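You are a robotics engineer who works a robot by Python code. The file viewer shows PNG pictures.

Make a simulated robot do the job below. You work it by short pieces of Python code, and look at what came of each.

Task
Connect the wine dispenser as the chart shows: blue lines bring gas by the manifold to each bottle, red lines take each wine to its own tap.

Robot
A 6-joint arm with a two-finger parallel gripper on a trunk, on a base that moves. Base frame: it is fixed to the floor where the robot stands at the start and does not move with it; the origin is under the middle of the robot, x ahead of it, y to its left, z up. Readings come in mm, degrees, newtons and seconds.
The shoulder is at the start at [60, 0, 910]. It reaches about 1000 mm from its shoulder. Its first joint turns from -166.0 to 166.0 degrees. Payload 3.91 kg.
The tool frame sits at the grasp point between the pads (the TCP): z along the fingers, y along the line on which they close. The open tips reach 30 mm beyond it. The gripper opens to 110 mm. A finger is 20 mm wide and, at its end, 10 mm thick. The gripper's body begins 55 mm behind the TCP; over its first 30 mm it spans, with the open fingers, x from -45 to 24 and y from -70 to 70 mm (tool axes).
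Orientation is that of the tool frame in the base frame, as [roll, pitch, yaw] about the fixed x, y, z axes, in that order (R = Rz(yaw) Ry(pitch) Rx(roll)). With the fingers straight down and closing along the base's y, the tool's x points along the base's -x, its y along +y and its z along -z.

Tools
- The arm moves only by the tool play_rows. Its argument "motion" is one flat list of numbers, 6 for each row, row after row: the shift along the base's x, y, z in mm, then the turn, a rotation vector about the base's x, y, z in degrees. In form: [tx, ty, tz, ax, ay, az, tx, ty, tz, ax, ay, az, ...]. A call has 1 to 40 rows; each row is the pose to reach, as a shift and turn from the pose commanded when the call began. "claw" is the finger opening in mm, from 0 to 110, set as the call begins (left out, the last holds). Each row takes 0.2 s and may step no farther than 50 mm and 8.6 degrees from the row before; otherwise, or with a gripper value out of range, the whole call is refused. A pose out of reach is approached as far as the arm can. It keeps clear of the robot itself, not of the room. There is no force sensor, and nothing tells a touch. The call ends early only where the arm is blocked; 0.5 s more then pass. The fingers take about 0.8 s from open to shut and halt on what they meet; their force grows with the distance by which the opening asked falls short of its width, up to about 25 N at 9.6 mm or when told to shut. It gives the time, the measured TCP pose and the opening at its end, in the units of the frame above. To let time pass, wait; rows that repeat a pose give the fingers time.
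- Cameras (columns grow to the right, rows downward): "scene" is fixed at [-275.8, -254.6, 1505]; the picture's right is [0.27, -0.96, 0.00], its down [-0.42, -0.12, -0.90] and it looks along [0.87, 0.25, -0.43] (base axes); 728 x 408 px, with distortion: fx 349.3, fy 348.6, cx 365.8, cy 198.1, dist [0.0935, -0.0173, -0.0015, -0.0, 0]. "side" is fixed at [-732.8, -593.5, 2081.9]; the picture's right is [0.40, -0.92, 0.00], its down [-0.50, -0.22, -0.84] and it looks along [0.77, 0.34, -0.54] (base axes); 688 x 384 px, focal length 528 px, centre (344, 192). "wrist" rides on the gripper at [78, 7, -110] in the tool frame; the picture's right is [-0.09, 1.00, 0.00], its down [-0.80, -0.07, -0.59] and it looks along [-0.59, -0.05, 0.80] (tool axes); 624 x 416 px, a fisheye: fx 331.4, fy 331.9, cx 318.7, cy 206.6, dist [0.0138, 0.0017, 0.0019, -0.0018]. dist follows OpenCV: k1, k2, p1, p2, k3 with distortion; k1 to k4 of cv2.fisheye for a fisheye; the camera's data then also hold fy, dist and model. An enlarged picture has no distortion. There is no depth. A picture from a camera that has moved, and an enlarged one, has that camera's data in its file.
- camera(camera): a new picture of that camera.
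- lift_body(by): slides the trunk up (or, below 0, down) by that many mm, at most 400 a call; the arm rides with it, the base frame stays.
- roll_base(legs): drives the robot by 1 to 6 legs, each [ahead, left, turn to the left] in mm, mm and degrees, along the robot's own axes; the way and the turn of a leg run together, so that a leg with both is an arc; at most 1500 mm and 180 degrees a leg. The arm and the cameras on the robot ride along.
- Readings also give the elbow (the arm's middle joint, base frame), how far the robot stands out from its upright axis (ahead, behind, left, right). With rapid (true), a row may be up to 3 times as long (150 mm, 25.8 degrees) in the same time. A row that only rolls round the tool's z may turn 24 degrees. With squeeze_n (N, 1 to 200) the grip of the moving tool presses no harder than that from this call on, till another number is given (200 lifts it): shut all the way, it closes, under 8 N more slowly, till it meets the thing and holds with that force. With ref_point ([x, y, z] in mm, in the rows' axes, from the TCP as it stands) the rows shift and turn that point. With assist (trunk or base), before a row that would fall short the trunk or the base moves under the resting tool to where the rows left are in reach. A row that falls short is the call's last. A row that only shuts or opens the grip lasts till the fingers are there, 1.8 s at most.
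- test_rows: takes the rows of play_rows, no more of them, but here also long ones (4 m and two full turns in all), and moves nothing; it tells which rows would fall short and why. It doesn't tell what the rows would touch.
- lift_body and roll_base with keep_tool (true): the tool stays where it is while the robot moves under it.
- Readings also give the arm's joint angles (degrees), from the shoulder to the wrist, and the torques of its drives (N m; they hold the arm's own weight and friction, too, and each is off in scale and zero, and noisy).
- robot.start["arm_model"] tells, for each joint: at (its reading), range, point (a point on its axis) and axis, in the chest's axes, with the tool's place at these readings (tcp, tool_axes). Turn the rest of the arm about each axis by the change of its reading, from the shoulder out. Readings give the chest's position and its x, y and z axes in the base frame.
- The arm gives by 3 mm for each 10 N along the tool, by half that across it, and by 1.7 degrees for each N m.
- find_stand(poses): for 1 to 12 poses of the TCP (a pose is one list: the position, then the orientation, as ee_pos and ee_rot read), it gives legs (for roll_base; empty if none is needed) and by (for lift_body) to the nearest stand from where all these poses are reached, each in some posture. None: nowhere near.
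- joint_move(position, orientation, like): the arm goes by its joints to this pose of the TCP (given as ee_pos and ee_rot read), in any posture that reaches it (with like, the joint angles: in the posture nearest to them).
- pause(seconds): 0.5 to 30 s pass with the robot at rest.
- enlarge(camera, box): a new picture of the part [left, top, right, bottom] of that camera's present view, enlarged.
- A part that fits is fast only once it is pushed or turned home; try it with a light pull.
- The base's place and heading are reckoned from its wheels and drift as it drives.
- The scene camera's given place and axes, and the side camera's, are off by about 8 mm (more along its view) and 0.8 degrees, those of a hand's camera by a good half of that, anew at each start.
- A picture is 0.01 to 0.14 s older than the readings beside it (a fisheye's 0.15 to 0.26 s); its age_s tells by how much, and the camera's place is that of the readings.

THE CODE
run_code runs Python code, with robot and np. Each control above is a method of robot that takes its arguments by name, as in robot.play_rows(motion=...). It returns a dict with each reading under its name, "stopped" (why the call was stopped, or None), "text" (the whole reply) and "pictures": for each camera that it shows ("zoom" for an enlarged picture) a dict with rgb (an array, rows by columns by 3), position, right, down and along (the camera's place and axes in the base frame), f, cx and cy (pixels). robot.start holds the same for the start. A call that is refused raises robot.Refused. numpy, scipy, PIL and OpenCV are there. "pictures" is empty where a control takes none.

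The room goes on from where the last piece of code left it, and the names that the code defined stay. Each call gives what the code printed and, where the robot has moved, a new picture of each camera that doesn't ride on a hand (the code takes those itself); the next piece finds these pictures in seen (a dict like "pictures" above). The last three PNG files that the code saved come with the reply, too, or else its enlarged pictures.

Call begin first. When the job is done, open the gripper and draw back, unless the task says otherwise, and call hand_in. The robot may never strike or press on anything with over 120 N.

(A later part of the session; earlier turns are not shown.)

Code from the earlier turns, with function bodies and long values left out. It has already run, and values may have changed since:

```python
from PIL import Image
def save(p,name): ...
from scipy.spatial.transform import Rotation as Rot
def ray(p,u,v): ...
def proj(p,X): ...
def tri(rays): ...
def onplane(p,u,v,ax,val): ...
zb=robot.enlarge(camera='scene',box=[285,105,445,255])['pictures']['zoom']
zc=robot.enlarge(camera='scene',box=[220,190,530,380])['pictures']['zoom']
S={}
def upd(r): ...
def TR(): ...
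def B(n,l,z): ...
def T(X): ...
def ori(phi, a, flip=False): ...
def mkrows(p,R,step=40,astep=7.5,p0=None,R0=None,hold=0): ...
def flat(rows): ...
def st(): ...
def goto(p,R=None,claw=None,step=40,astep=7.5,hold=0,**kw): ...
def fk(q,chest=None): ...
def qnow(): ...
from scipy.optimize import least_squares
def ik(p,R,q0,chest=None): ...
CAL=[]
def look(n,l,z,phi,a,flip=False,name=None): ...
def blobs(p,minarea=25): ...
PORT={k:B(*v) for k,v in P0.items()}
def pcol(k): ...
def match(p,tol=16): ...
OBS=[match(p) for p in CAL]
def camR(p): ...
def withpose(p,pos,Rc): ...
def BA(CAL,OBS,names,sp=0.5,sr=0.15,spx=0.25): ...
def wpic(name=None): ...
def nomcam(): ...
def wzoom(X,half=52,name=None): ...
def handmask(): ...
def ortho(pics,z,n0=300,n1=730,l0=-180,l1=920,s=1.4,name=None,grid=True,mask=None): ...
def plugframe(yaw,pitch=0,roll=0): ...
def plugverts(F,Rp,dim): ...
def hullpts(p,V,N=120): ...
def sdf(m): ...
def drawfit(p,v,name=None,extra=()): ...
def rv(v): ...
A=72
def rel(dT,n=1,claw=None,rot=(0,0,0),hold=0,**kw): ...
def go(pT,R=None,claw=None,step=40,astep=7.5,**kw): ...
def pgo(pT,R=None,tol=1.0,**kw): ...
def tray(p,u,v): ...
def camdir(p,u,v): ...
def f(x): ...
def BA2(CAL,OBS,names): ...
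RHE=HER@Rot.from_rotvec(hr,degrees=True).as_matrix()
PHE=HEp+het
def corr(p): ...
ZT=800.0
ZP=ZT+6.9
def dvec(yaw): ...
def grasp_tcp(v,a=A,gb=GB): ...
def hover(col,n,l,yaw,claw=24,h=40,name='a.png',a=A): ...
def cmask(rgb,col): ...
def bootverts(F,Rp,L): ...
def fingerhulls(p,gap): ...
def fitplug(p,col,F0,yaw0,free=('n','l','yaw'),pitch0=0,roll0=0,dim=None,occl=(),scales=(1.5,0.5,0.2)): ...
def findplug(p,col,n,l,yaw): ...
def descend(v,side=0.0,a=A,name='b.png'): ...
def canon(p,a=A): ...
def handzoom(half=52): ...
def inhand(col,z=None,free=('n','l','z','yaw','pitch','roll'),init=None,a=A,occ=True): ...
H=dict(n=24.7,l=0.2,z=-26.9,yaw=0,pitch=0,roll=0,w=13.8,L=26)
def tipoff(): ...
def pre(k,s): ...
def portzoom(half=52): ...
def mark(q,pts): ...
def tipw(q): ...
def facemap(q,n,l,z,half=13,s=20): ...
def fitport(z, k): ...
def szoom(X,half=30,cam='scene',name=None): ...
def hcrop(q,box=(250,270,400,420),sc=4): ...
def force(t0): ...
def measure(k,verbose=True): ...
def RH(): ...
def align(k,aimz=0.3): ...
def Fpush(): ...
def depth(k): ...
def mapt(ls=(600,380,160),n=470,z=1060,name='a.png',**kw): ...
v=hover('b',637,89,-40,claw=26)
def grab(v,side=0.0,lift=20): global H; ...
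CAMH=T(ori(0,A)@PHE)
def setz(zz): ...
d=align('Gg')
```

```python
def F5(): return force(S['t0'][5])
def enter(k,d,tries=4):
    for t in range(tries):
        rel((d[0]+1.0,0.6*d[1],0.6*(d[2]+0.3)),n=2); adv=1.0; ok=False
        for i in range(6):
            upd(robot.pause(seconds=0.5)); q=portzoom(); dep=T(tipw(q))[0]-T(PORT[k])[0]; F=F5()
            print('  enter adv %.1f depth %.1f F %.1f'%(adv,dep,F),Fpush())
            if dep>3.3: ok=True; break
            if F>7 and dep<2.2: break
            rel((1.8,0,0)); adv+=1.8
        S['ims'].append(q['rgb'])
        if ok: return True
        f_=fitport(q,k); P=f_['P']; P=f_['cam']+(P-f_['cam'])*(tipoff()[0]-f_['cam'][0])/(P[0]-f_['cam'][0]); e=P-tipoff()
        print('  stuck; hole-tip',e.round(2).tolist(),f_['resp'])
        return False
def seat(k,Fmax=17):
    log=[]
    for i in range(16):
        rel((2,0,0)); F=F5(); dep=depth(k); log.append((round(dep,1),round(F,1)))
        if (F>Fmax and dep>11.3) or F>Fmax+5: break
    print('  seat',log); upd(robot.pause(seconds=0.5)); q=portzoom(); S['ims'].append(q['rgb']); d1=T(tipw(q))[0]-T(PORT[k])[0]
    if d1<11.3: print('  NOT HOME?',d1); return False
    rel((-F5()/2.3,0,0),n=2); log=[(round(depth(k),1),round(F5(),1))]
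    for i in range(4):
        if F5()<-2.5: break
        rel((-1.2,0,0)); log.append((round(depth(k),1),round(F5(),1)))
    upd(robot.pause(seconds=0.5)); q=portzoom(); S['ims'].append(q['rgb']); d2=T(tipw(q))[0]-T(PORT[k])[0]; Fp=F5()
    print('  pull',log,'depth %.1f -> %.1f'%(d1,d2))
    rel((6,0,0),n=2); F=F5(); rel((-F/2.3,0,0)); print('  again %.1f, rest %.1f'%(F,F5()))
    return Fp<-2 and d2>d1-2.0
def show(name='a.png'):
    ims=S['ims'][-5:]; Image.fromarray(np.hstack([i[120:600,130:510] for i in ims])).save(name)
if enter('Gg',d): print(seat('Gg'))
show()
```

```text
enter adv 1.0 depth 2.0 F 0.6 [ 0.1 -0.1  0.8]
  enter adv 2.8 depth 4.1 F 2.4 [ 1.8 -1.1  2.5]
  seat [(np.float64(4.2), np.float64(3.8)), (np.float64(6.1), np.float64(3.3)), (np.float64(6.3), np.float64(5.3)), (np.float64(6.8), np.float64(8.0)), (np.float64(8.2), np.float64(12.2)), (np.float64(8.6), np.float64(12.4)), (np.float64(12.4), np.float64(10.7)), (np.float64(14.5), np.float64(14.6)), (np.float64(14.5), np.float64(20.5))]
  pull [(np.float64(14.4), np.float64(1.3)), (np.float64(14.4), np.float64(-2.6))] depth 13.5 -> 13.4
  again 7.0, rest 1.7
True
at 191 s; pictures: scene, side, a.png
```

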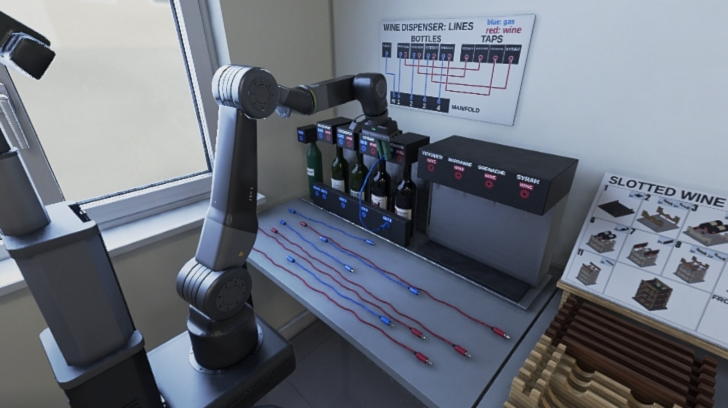

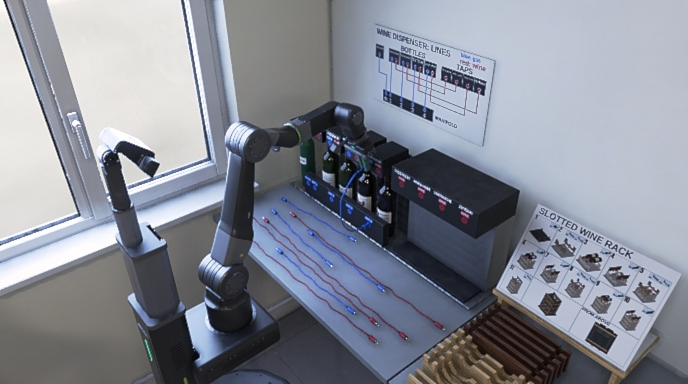

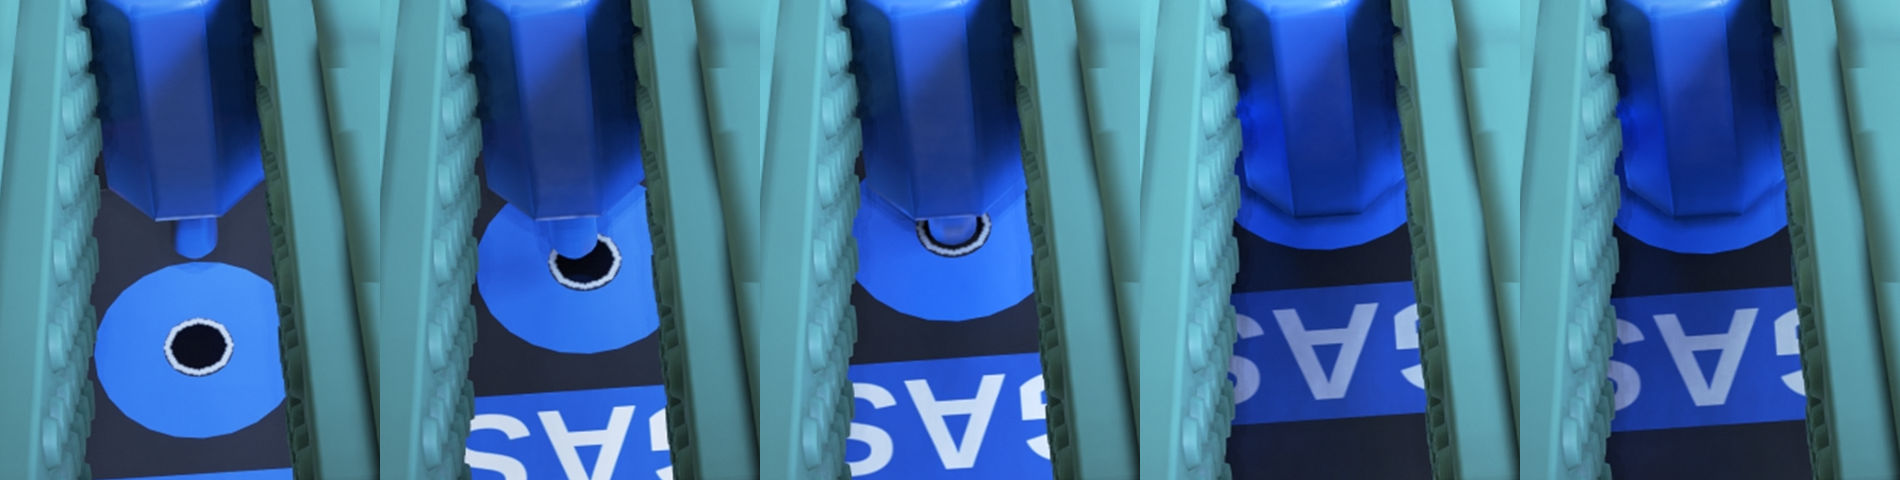

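```python
def release(claw=24,up=32):
    rel((0,0,0),claw=claw,hold=3); rel((-8,0,up),n=2); rel((-60,0,15),n=2)
release(); go((470,400,1150),ori(0,75),claw=110); upd(robot.pause(seconds=0.5)); wa=wpic('a.png')
def overview(name='b.png'):
    p=robot.enlarge(camera='scene',box=[225,105,545,375])['pictures']['zoom']; save(p,name); return p
szoom(B(640,430,1000),half=60,name='b.png')
```

```text
at 197 s; pictures: scene, side, a.png, b.png
```

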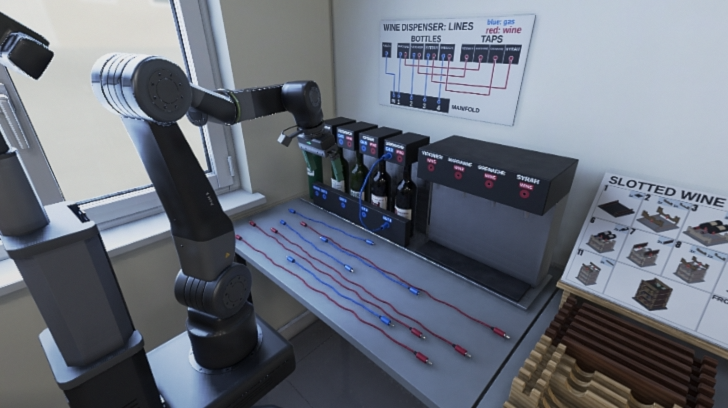

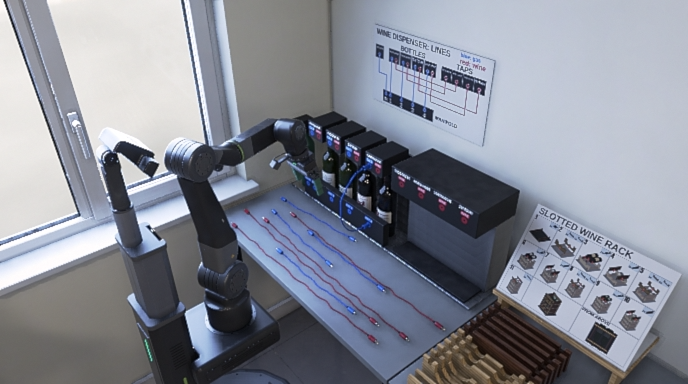

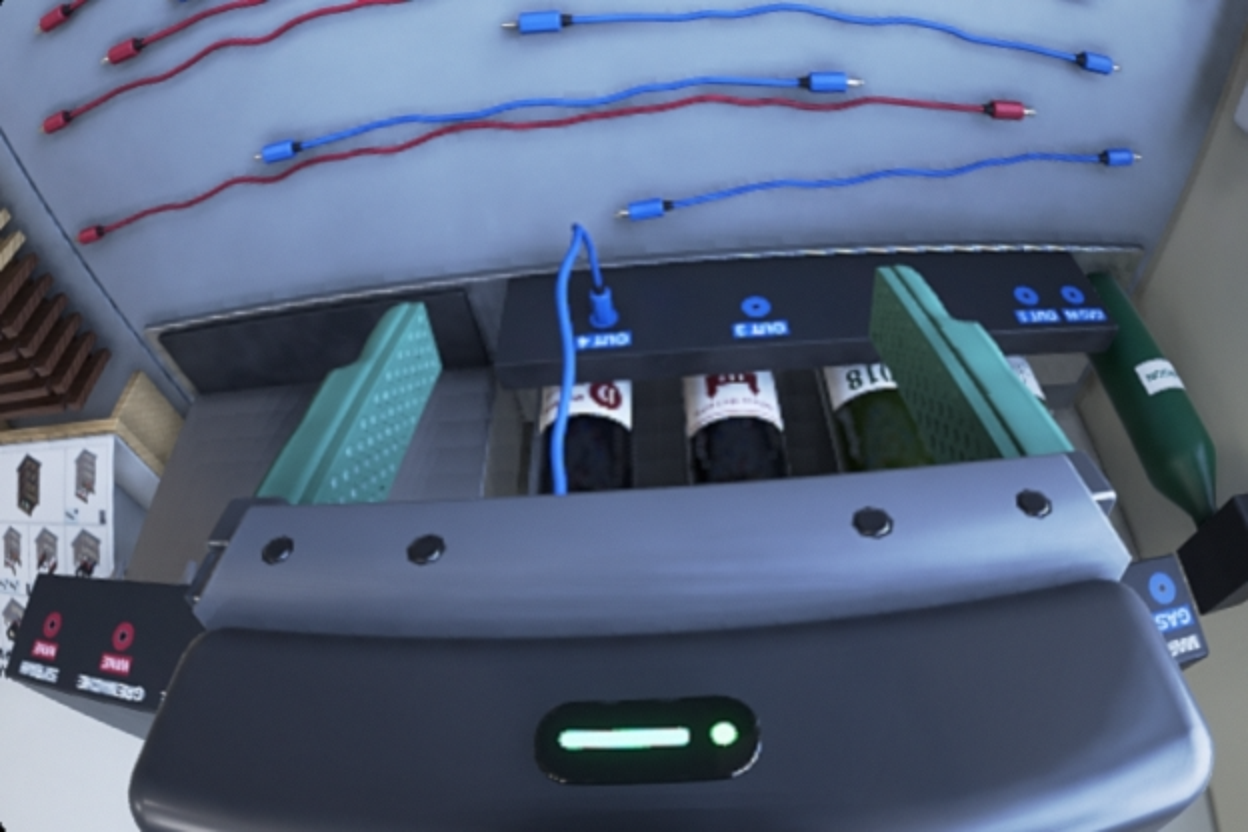

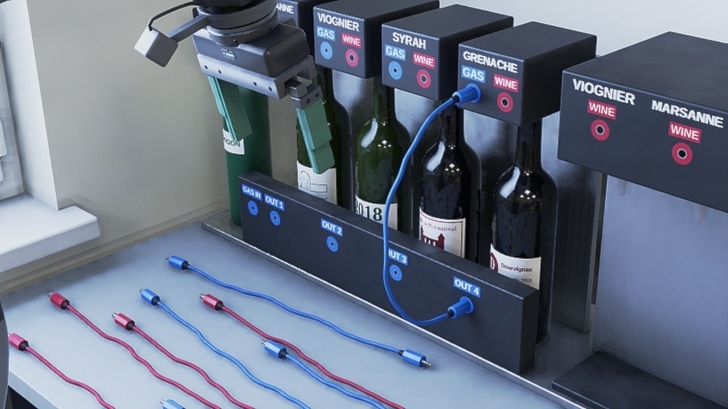

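```python
def grab(v,side=0.0,lift=20):
    global H
    col=v['col']; w=descend(v,side=side)
    z=handzoom(); v0,i0=inhand(col,z,free=('n','l','z','yaw','roll')); zp=ZP-T(z['tp'])[2]
    print('open',rv(v0),'z by pose %.1f'%zp)
    zz=0.8*(v0['z']+0.3)+0.2*(zp-1) if v0['inl']>0.85 else zp-1
    rel((0,0,0),claw=0,hold=3); rel((0,0,lift),n=2); upd(robot.pause(seconds=0.5))
    z=handzoom(); v1,i1=inhand(col,z,free=('n','l','roll'),init=dict(v0,l=0.2,z=zz,yaw=0,pitch=0,roll=0)); print('held',rv(v1),'gap',S['r']['finger_gap'])
    v2,i2=inhand(col,z,free=('n','l','roll','pitch','yaw'),init=v1); print('free',rv(v2))
    H=dict(v1); H['col']=col; S['held']=z
    Image.fromarray(np.hstack([i0,i1,i2])).save('c.png')
go((520,650,1000),ori(60,A),claw=26); go((590,760,930),ori(95,A))
v=hover('b',607,800,95,claw=26); st()
grab(v)
```

```text
{'n': 606.13, 'l': 810.48, 'z': 806.9, 'yaw': 96.85, 'pitch': 0.0, 'roll': 0.0, 'w': 13.8, 'L': 26.0, 'inl': 0.98}
T [606.6 788.9 871.5] gap 25.9 j [-40.2, 55.3, 0.0, 55.9, 17.2, 58.8, -60.9] stop None t 202.8
low {'n': 606.42, 'l': 808.79, 'z': 806.9, 'yaw': 97.32, 'pitch': 0.0, 'roll': 0.0, 'w': 13.8, 'L': 26.0, 'inl': 0.8}
at [-0.3  1.8 -0.1]
open {'n': 22.51, 'l': 0.2, 'z': -27.06, 'yaw': 0.48, 'pitch': 0.0, 'roll': 1.02, 'w': 13.8, 'L': 26.0, 'inl': 1.0} z by pose -25.7
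held {'n': 23.28, 'l': 0.22, 'z': -26.75, 'yaw': 0.0, 'pitch': 0.0, 'roll': -1.59, 'w': 13.8, 'L': 26.0, 'inl': 1.0} gap 12.6
free {'n': 23.58, 'l': 0.28, 'z': -26.75, 'yaw': 0.28, 'pitch': 2.1, 'roll': -0.62, 'w': 13.8, 'L': 26.0, 'inl': 1.0}
at 208 s; pictures: scene, side, a.png, b.png, c.png
```

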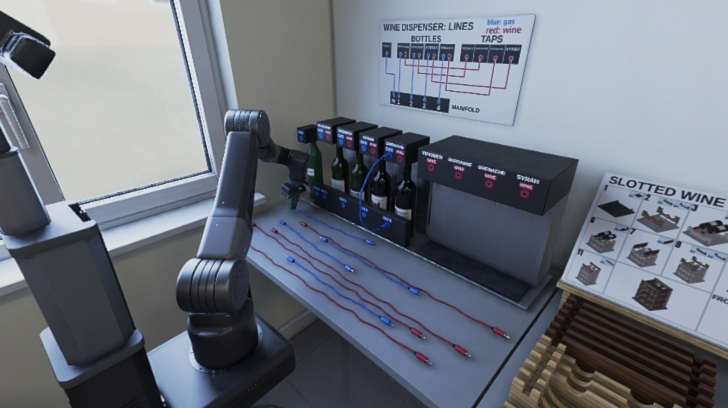

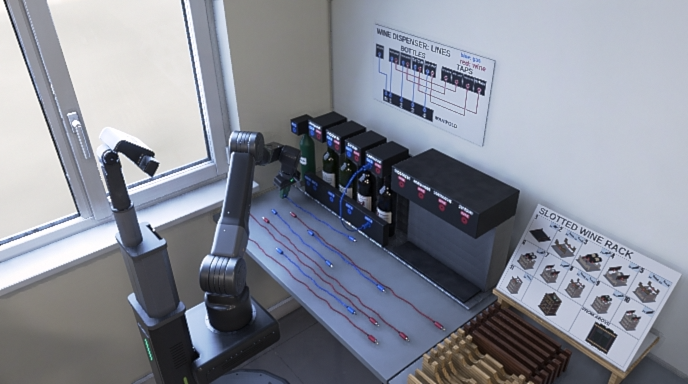

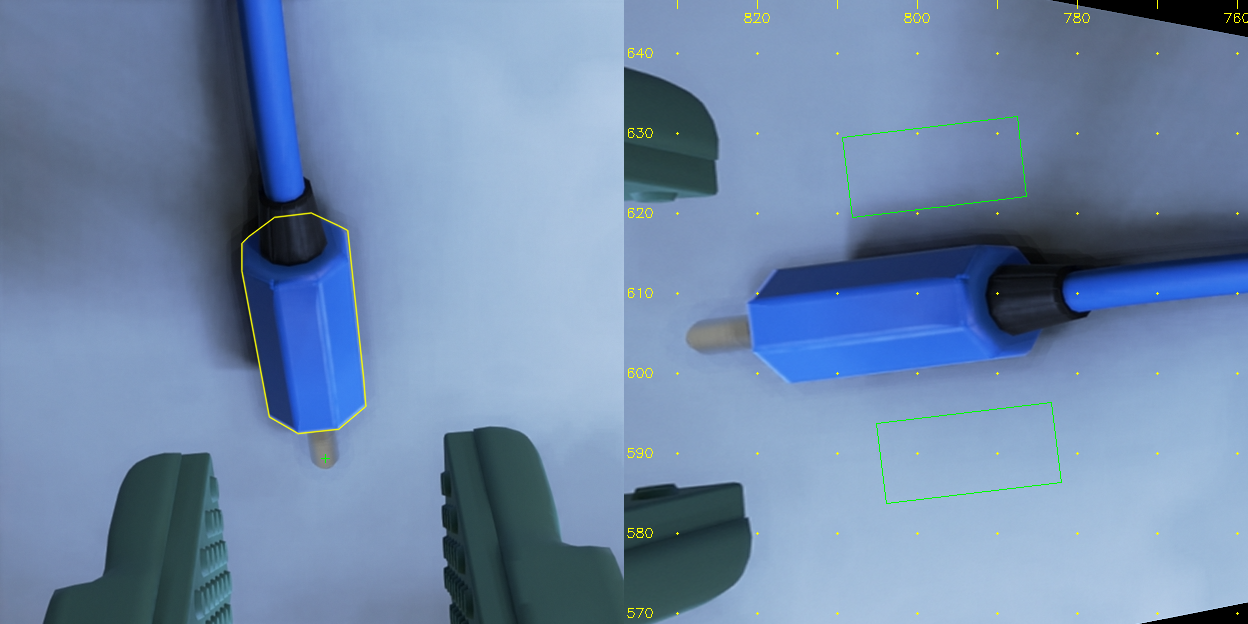

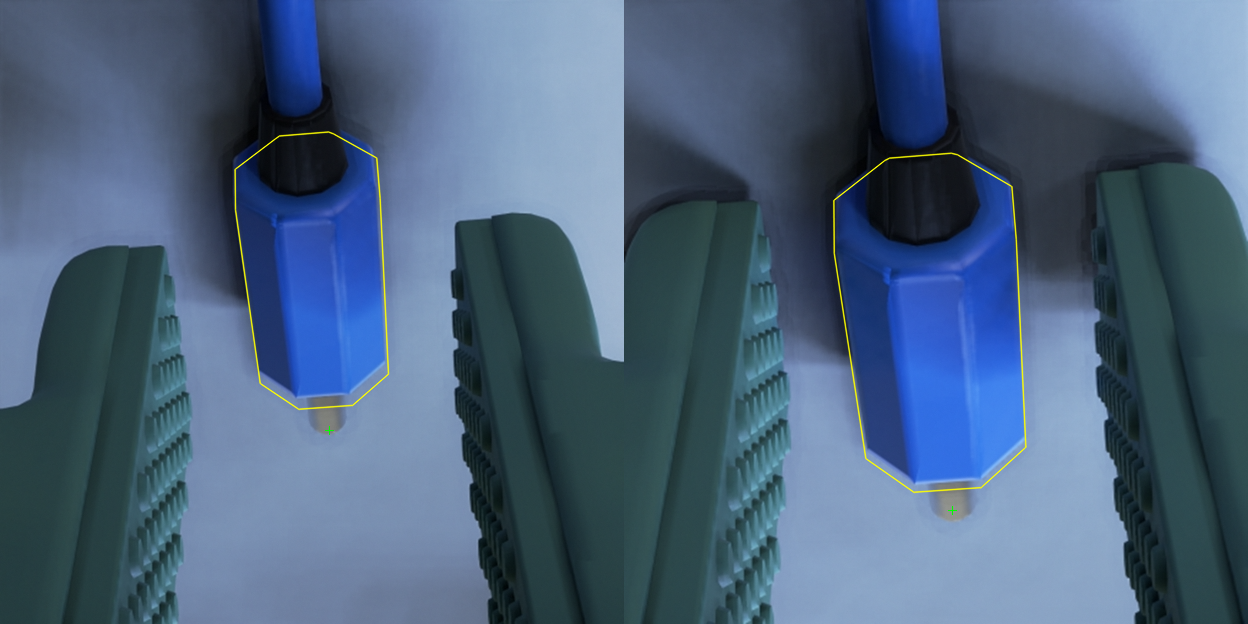

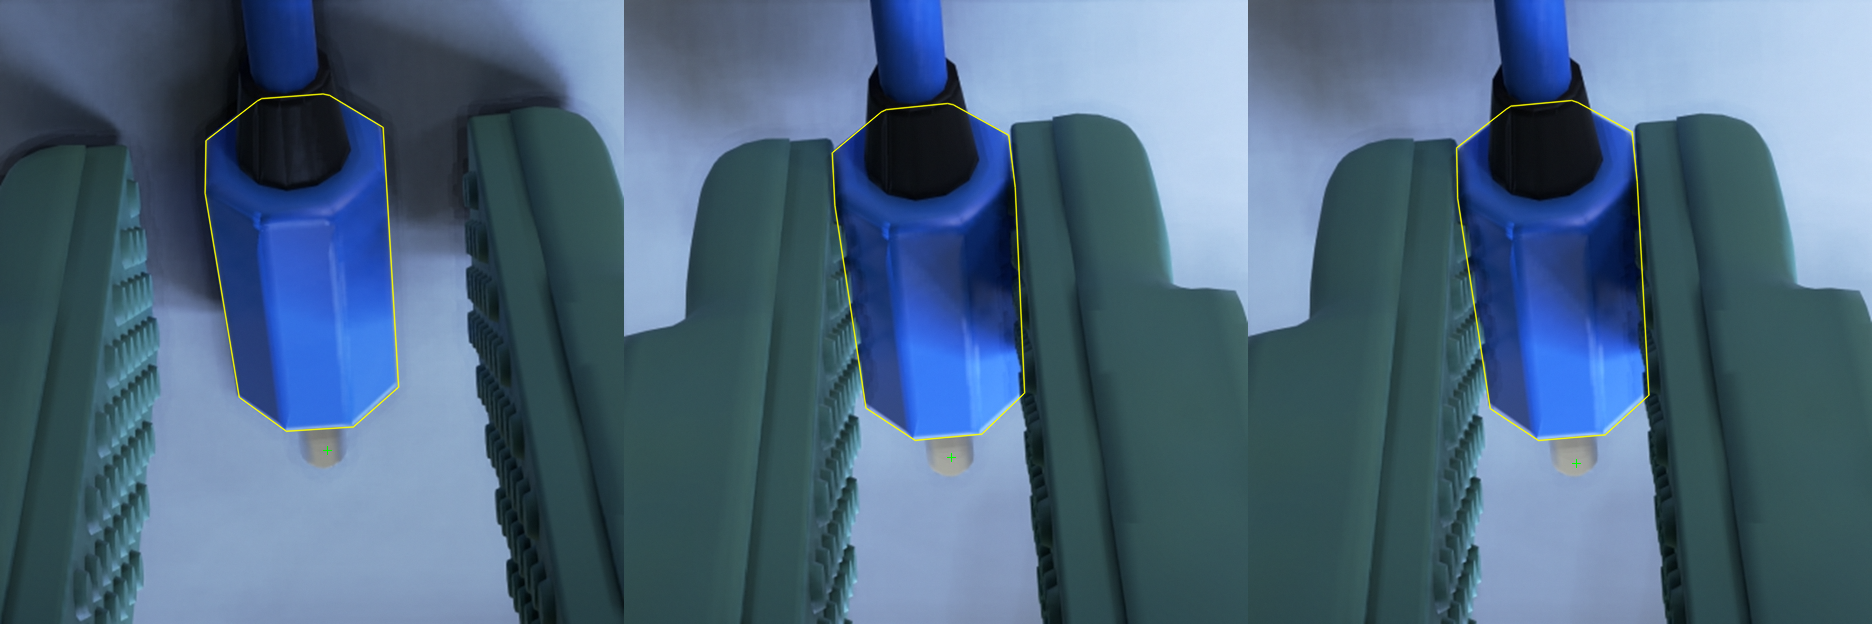

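```python
pts=[(zb,PORT[k],uv) for k,uv in dict(Mg=(243,82),Mw=(263,89),Vg=(298,99),Vw=(321,105),Sg=(360,117),Sw=(385,123),Gg=(429,137),Gw=(458,145),tV=(543,170),tM=(616,191),tG=(699,215),IN=(233,240),O1=(252,249),O2=(303,271),O3=(360,297),O4=(423,326)).items()]
pts+=[(zc,B(n,l,ZP),uv) for n,l,uv in [(383,-30,(465,361)),(582,-127,(630,305)),(465,-85,(549,345)),(437,823,(98,73)),(466,716,(145,88)),(411,106,(388,284)),(400,513,(181,151))]]
def scorr(p,x):
    Rc=Rot.from_rotvec(x[3:],degrees=True).as_matrix()@camR(p); return withpose(p,np.array(p['position'])+x[:3],Rc)
s=least_squares(lambda x:np.concatenate([proj(scorr(p,x),X)-uv for p,X,uv in pts]+[x[:3]/10]),np.zeros(6),loss='soft_l1'); SC=s.x; print(SC,np.abs(s.fun).mean())
print('argon',T(tri([ray(scorr(zb,SC),190,89),ray(corr.__globals__['withpose'](CAL[2],CAL[2]['tp']+CAL[2]['tR']@PHE,CAL[2]['tR']@RHE),*OBS[2]['A'])])[0]))
def sview(name='b.png',box=(215,105,545,375),omap=None):
    p=scorr(robot.enlarge(camera='scene',box=list(box))['pictures']['zoom'],SC)
    if name: save(p,name)
    if omap: ortho([p],ZT+4,name=omap,s=1.2)
    return p
go((570,750,950),ori(100,A)); go((480,670,1000),ori(110,A),step=25); go((410,620,1010),ori(115,A),step=20)
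p=sview(box=(230,170,450,300),omap='a.png')
```

```text
[ 4.1 11.7 -6.3  0.  -0.   0.5] 0.5330521686911888
argon [ 705.5  827.9 1097.9]
at 213 s; pictures: scene, side, b.png, a.png
```

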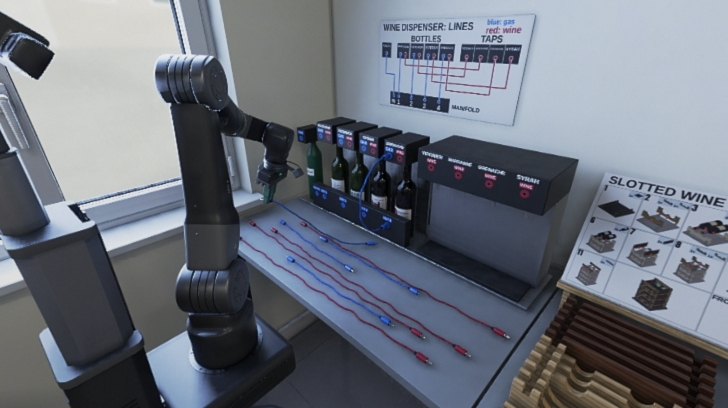

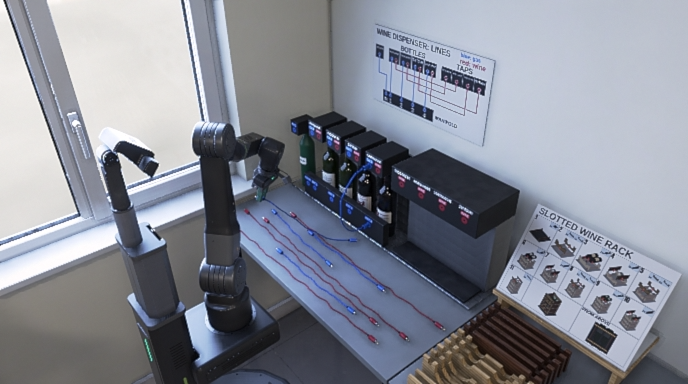

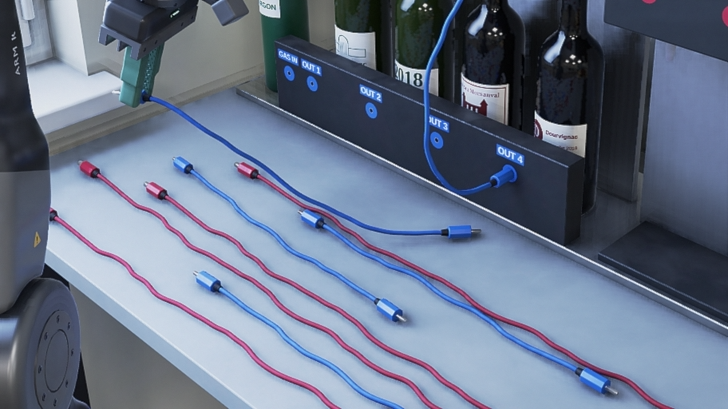

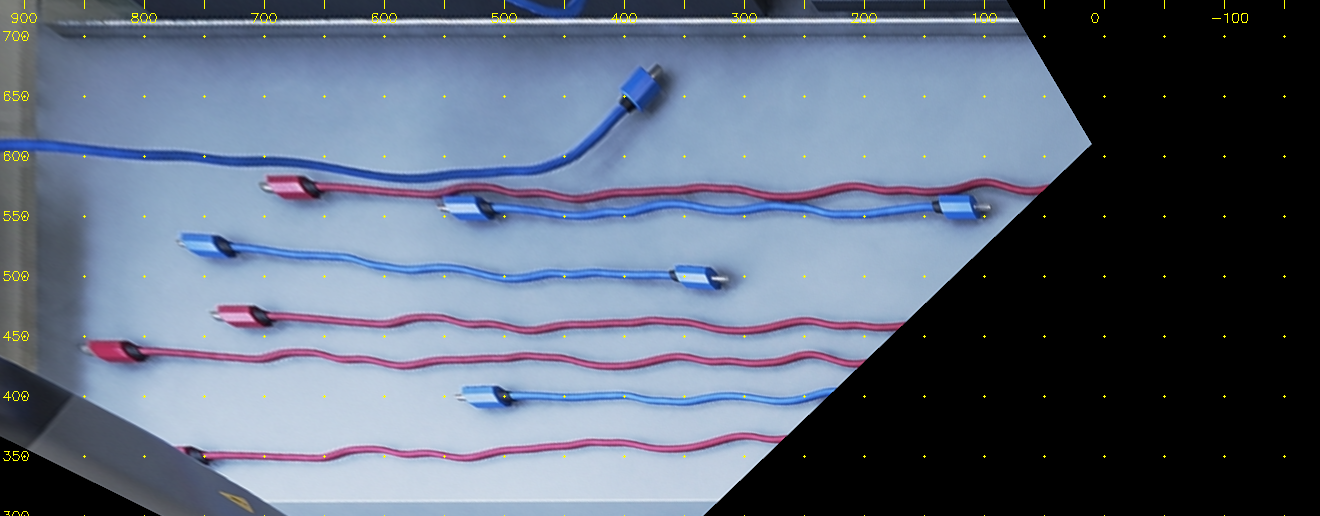

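```python
PORT['A']=B(705.5,827.9,1097.9)
go((385,635,1070),ori(115,A),step=15)
p=sview(box=(230,170,450,300),omap='a.png')
```

```text
at 215 s; pictures: scene, side, b.png, a.png
```

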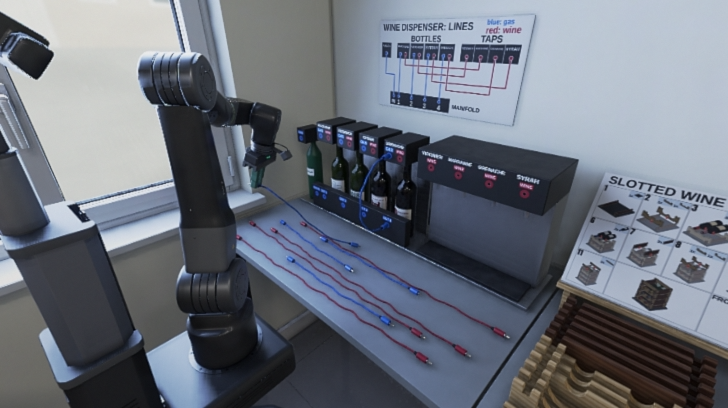

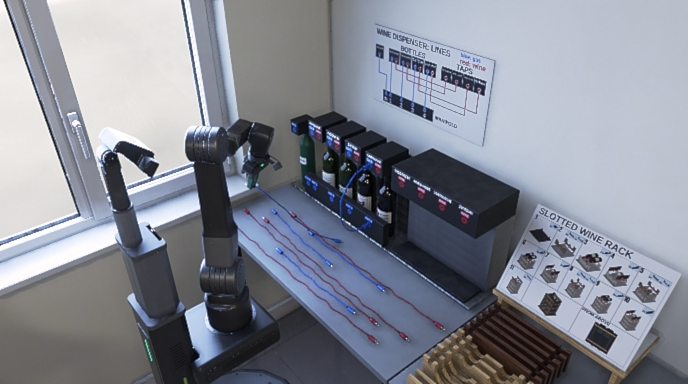

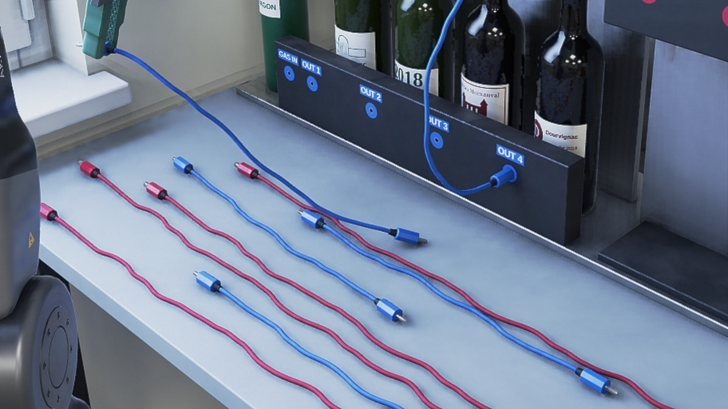

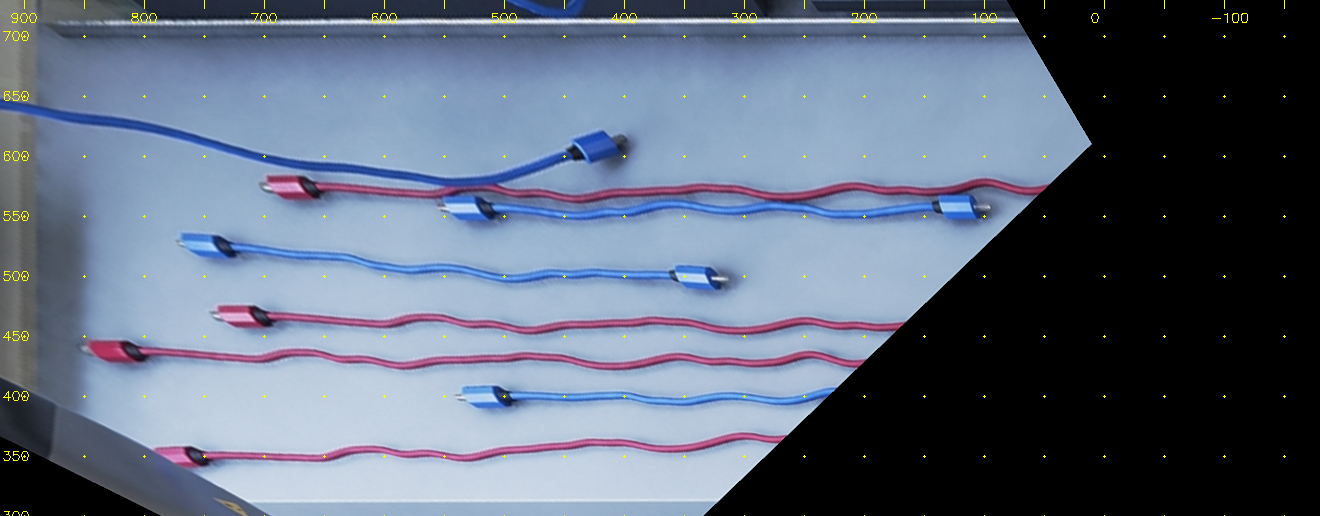

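```python
go((480,730,1020),ori(100,A),step=25); go((570,750,935),ori(60,A),step=25); go(pre('O1',50)+[0,10,5],ori(0,A),step=25)
d=align('O1')
if enter('O1',d): print(seat('O1'))
show(); p=sview(box=(230,170,450,300),omap='c.png')
```

```text
port-tip [17.42, 1.64, 1.81] rad 10.39 83 resp 97 dn_pose 17.7
  port-tip [6.87, -0.53, -0.34] rad 10.36 61 resp 87 dn_pose 7.0
  port-tip [4.57, -0.02, -0.0] rad 10.32 58 resp 65 dn_pose 4.3
  enter adv 1.0 depth 2.0 F 0.3 [-0.  -0.  -0.3]
  enter adv 2.8 depth 2.1 F 1.6 [ 2.4  0.4 -3.5]
  enter adv 4.6 depth 3.9 F 3.2 [ 5.   1.3 -4.7]
  seat [(np.float64(5.4), np.float64(3.0)), (np.float64(7.1), np.float64(4.9)), (np.float64(9.2), np.float64(8.2)), (np.float64(8.2), np.float64(9.6)), (np.float64(8.6), np.float64(9.8)), (np.float64(12.5), np.float64(7.2)), (np.float64(13.0), np.float64(9.3)), (np.float64(13.6), np.float64(15.2)), (np.float64(13.7), np.float64(17.9))]
  pull [(np.float64(13.8), np.float64(4.6)), (np.float64(13.8), np.float64(2.4)), (np.float64(13.3), np.float64(1.5)), (np.float64(13.3), np.float64(-1.5)), (np.float64(13.3), np.float64(-4.2))] depth 13.9 -> 13.2
  again 4.6, rest 2.2
True
at 237 s; pictures: scene, side, a.png, b.png, c.png
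```

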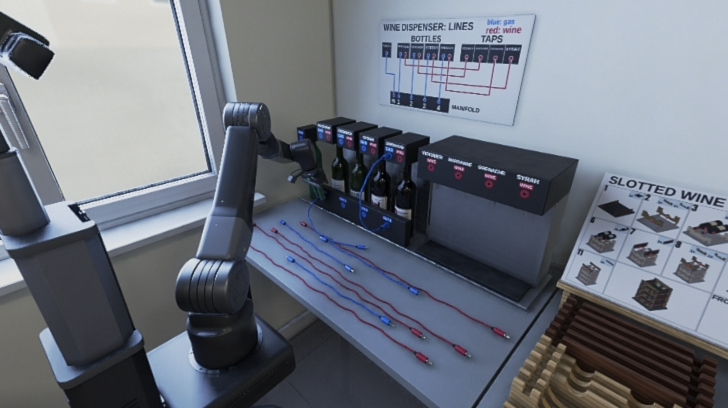

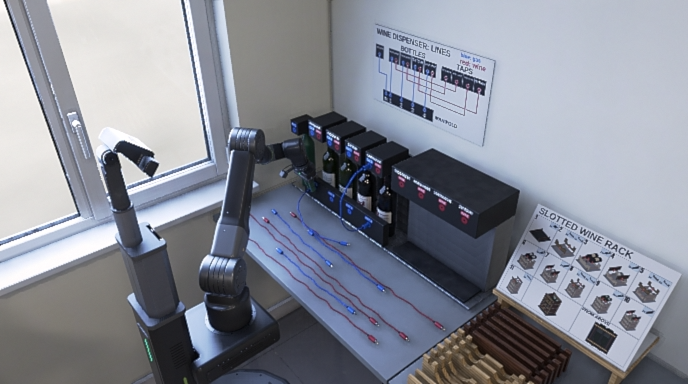

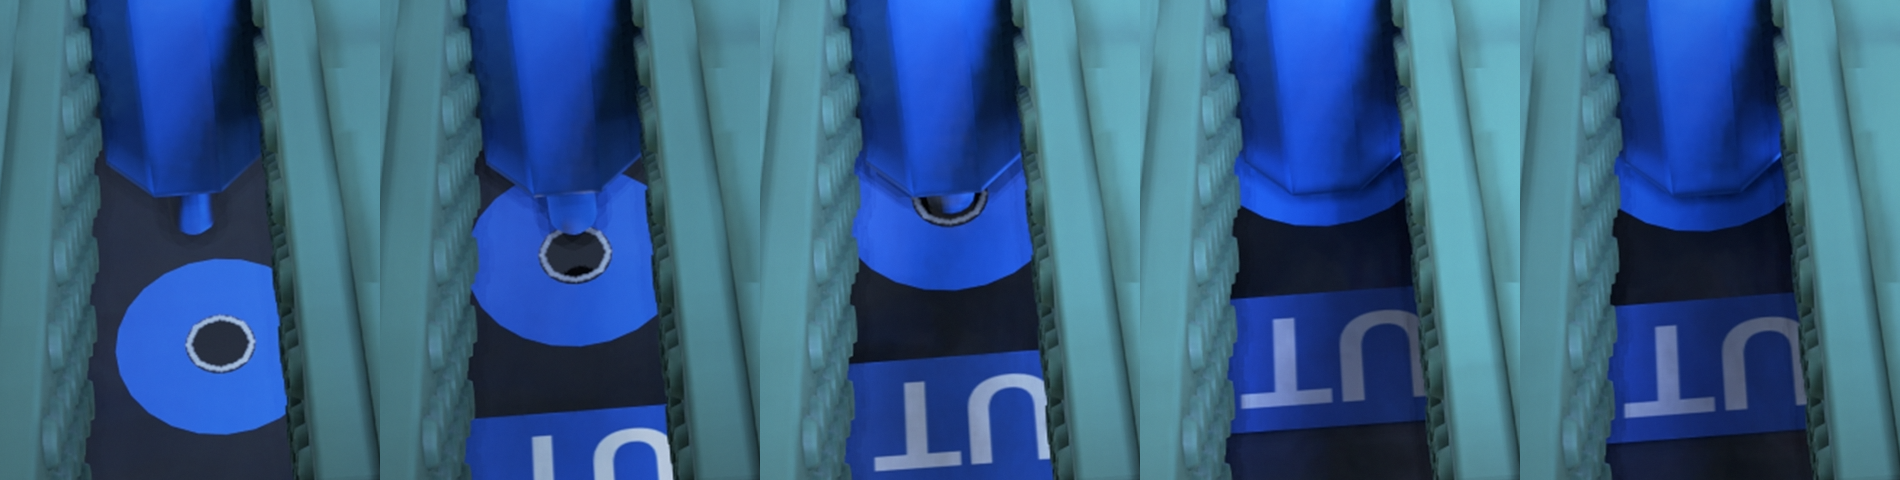

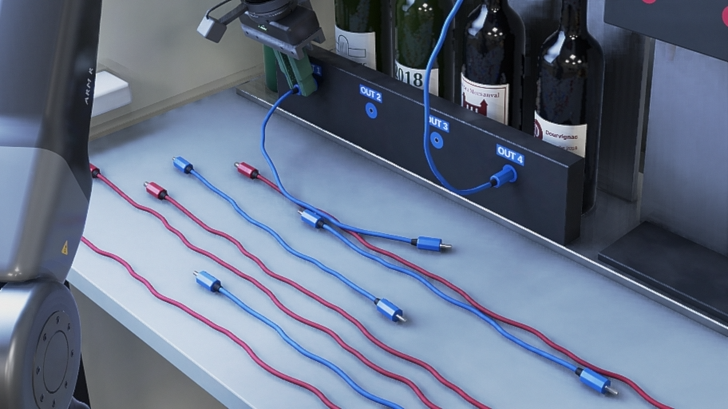

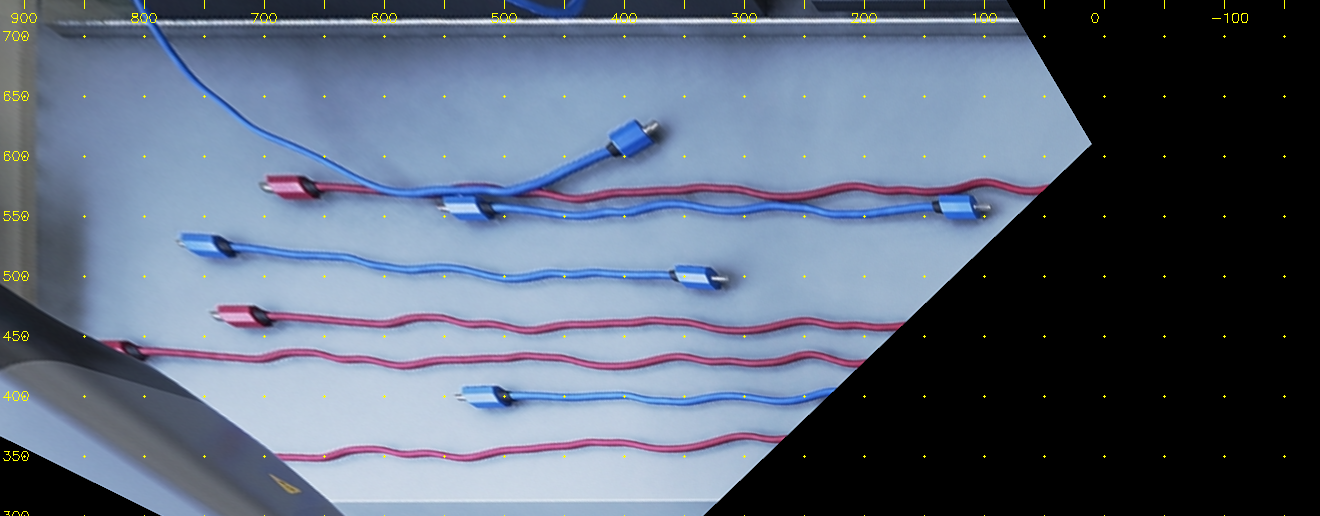

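```python
release(); go((540,730,930),ori(60,A),claw=26)
v=hover('b',525,746,86,claw=26); st()
grab(v)
```

```text
{'n': 525.72, 'l': 757.49, 'z': 806.9, 'yaw': 86.23, 'pitch': 0.0, 'roll': 0.0, 'w': 13.8, 'L': 26.0, 'inl': 1.0}
T [523.3 735.4 870.8] gap 25.8 j [-42.8, 44.3, 0.0, 78.5, 17.2, 44.9, -52.3] stop None t 243.9
low {'n': 524.92, 'l': 756.67, 'z': 806.9, 'yaw': 86.32, 'pitch': 0.0, 'roll': 0.0, 'w': 13.8, 'L': 26.0, 'inl': 0.99}
at [1.1 0.2 0. ]
open {'n': 23.58, 'l': 0.37, 'z': -26.47, 'yaw': 0.08, 'pitch': 0.0, 'roll': 0.01, 'w': 13.8, 'L': 26.0, 'inl': 0.9} z by pose -25.9
held {'n': 23.32, 'l': 0.18, 'z': -26.3, 'yaw': 0.0, 'pitch': 0.0, 'roll': 0.36, 'w': 13.8, 'L': 26.0, 'inl': 1.0} gap 12.9
free {'n': 23.31, 'l': 0.19, 'z': -26.3, 'yaw': 0.05, 'pitch': -0.11, 'roll': 0.39, 'w': 13.8, 'L': 26.0, 'inl': 1.0}
at 249 s; pictures: scene, side, a.png, b.png, c.png
```

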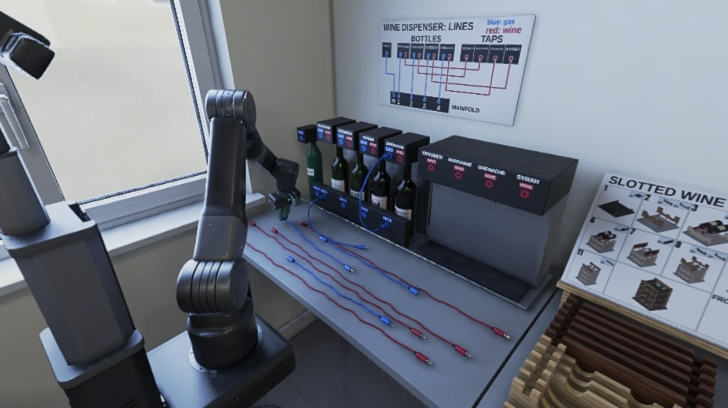

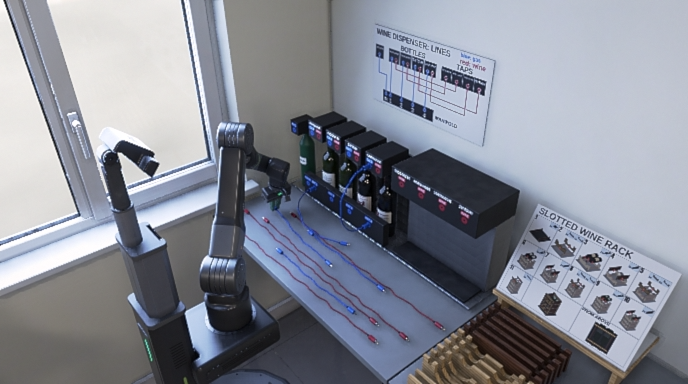

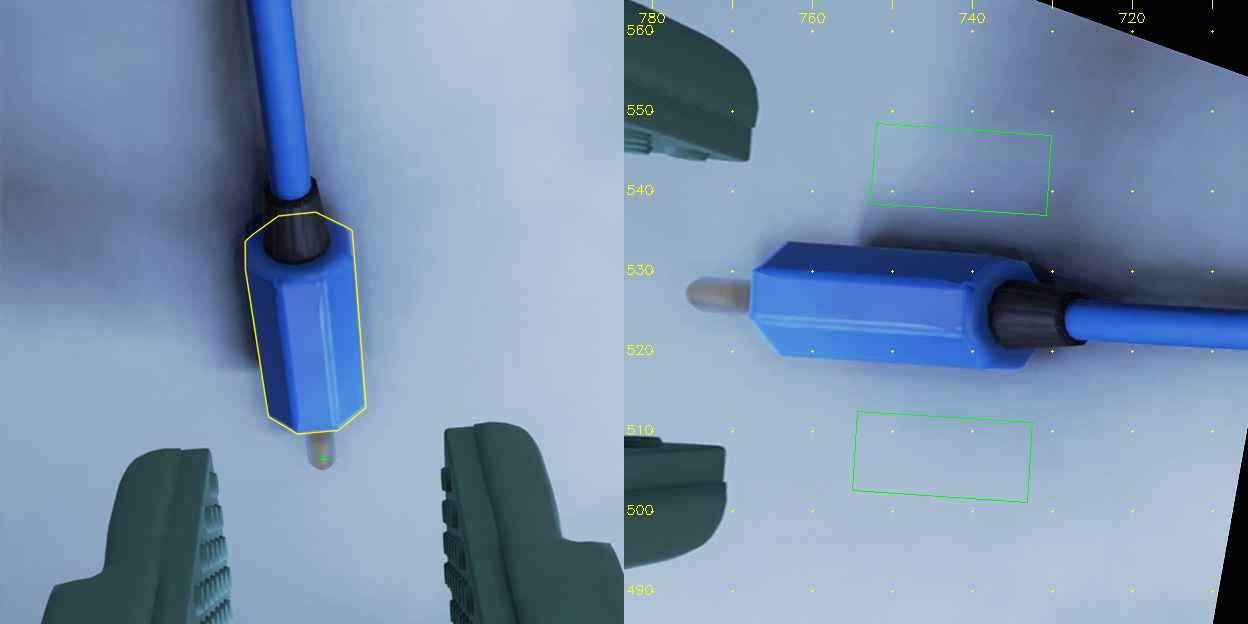

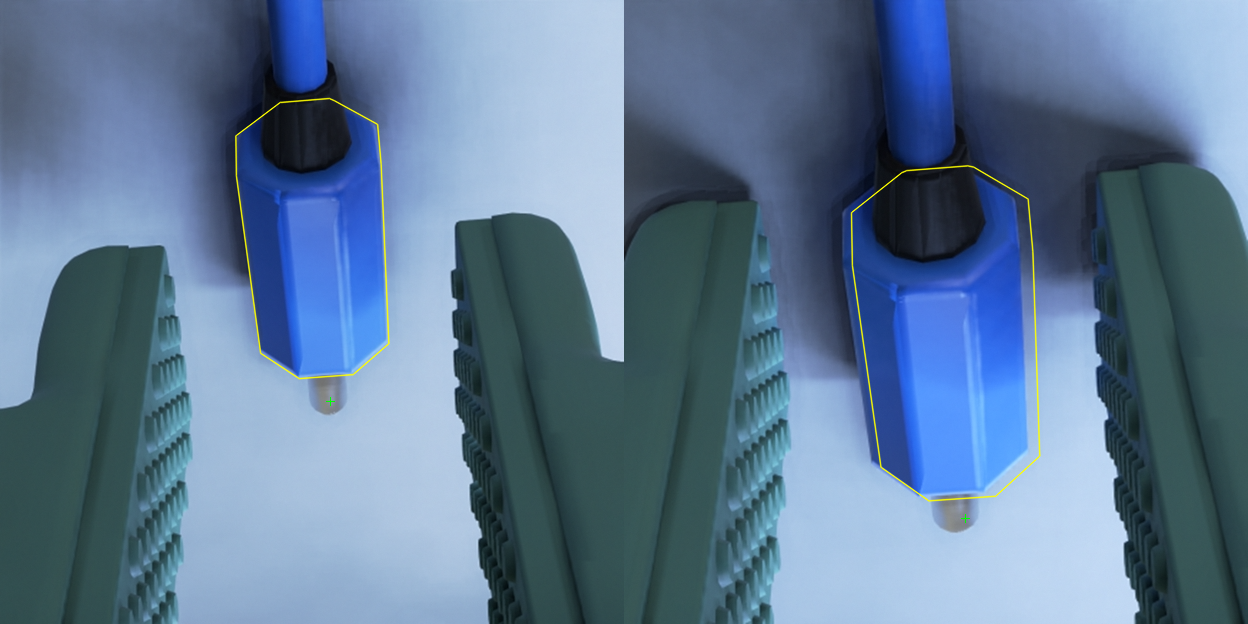

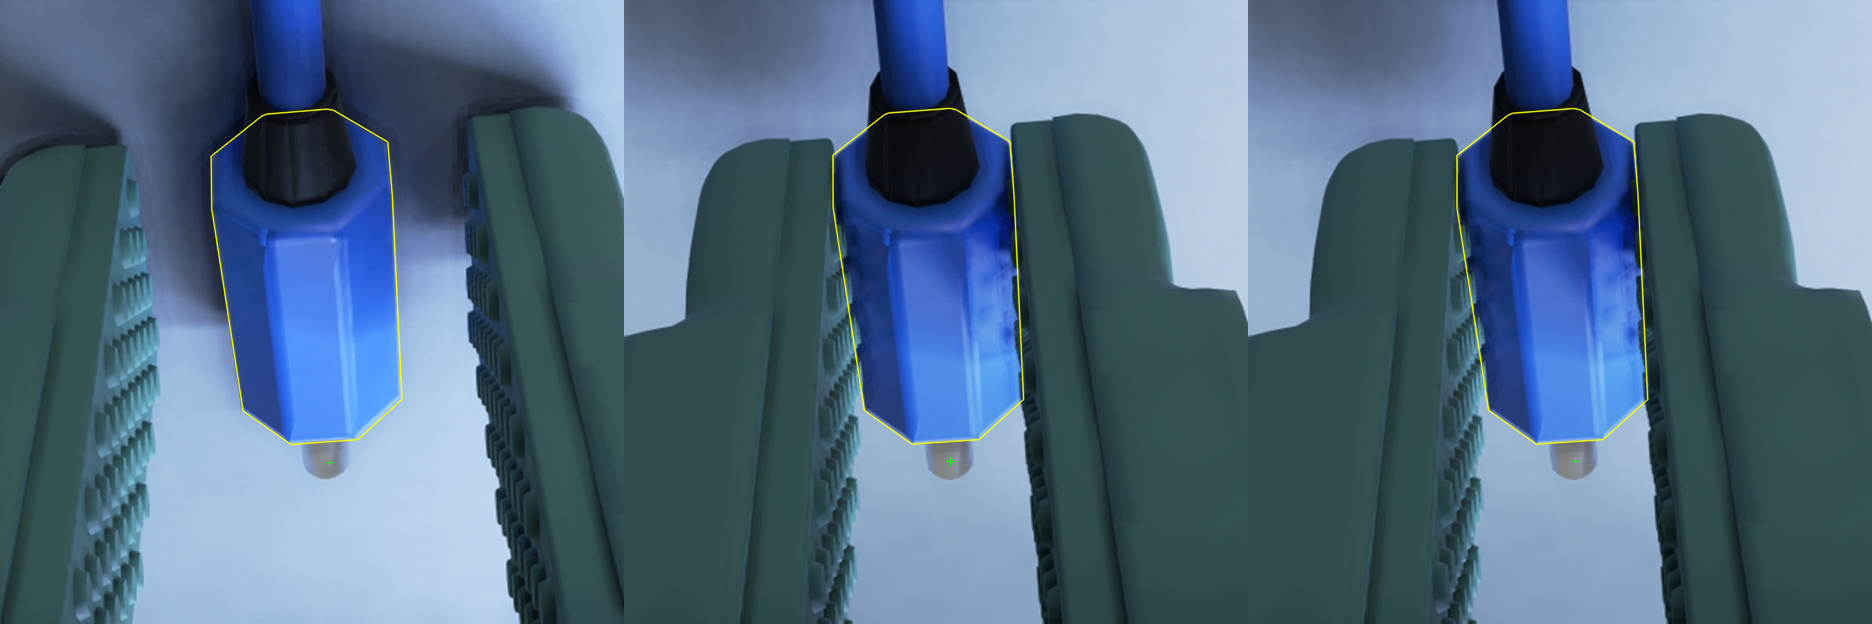

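```python
c2=withpose(CAL[2],CAL[2]['tp']+CAL[2]['tR']@PHE,CAL[2]['tR']@RHE); zbs=scorr(zb,SC)
def r2(p,u,v):
    o,d=ray(p,u,v); o=T(o); d=T(d); d[2]=0; o[2]=0; return o,d/np.linalg.norm(d)
rs=[r2(zbs,206,160),r2(zbs,246,150),r2(c2,917/2,215/2),r2(c2,1016/2,215/2)]
s=least_squares(lambda x:[np.linalg.norm(np.cross(np.array([x[0],x[1],0])-o,d))-x[2] for o,d in rs],[745,828,30]); print(s.x,s.fun)
go((540,760,920),ori(70,A),step=25); go((590,765,925),ori(20,A),step=25); go(pre('IN',45)+[0,0,3],ori(0,A),step=25)
d=align('IN'); show(); p=sview(box=(230,170,450,300),omap='c.png')
```

```text
[764.3 826.8  31.9] [ 0.5  0.3 -0.3 -0.5]
  port-tip [18.81, 0.05, 1.12] rad 10.38 92 resp 95 dn_pose 19.1
  port-tip [7.52, -0.22, -0.61] rad 10.37 63 resp 76 dn_pose 7.7
  port-tip [5.66, -0.37, -0.03] rad 10.31 60 resp 69 dn_pose 5.4
  port-tip [3.07, -0.69, -0.35] rad 10.32 46 resp 56 dn_pose 2.9
  port-tip [3.15, 0.43, -0.35] rad 10.29 54 resp 54 dn_pose 2.7
at 259 s; pictures: scene, side, a.png, b.png, c.png
```

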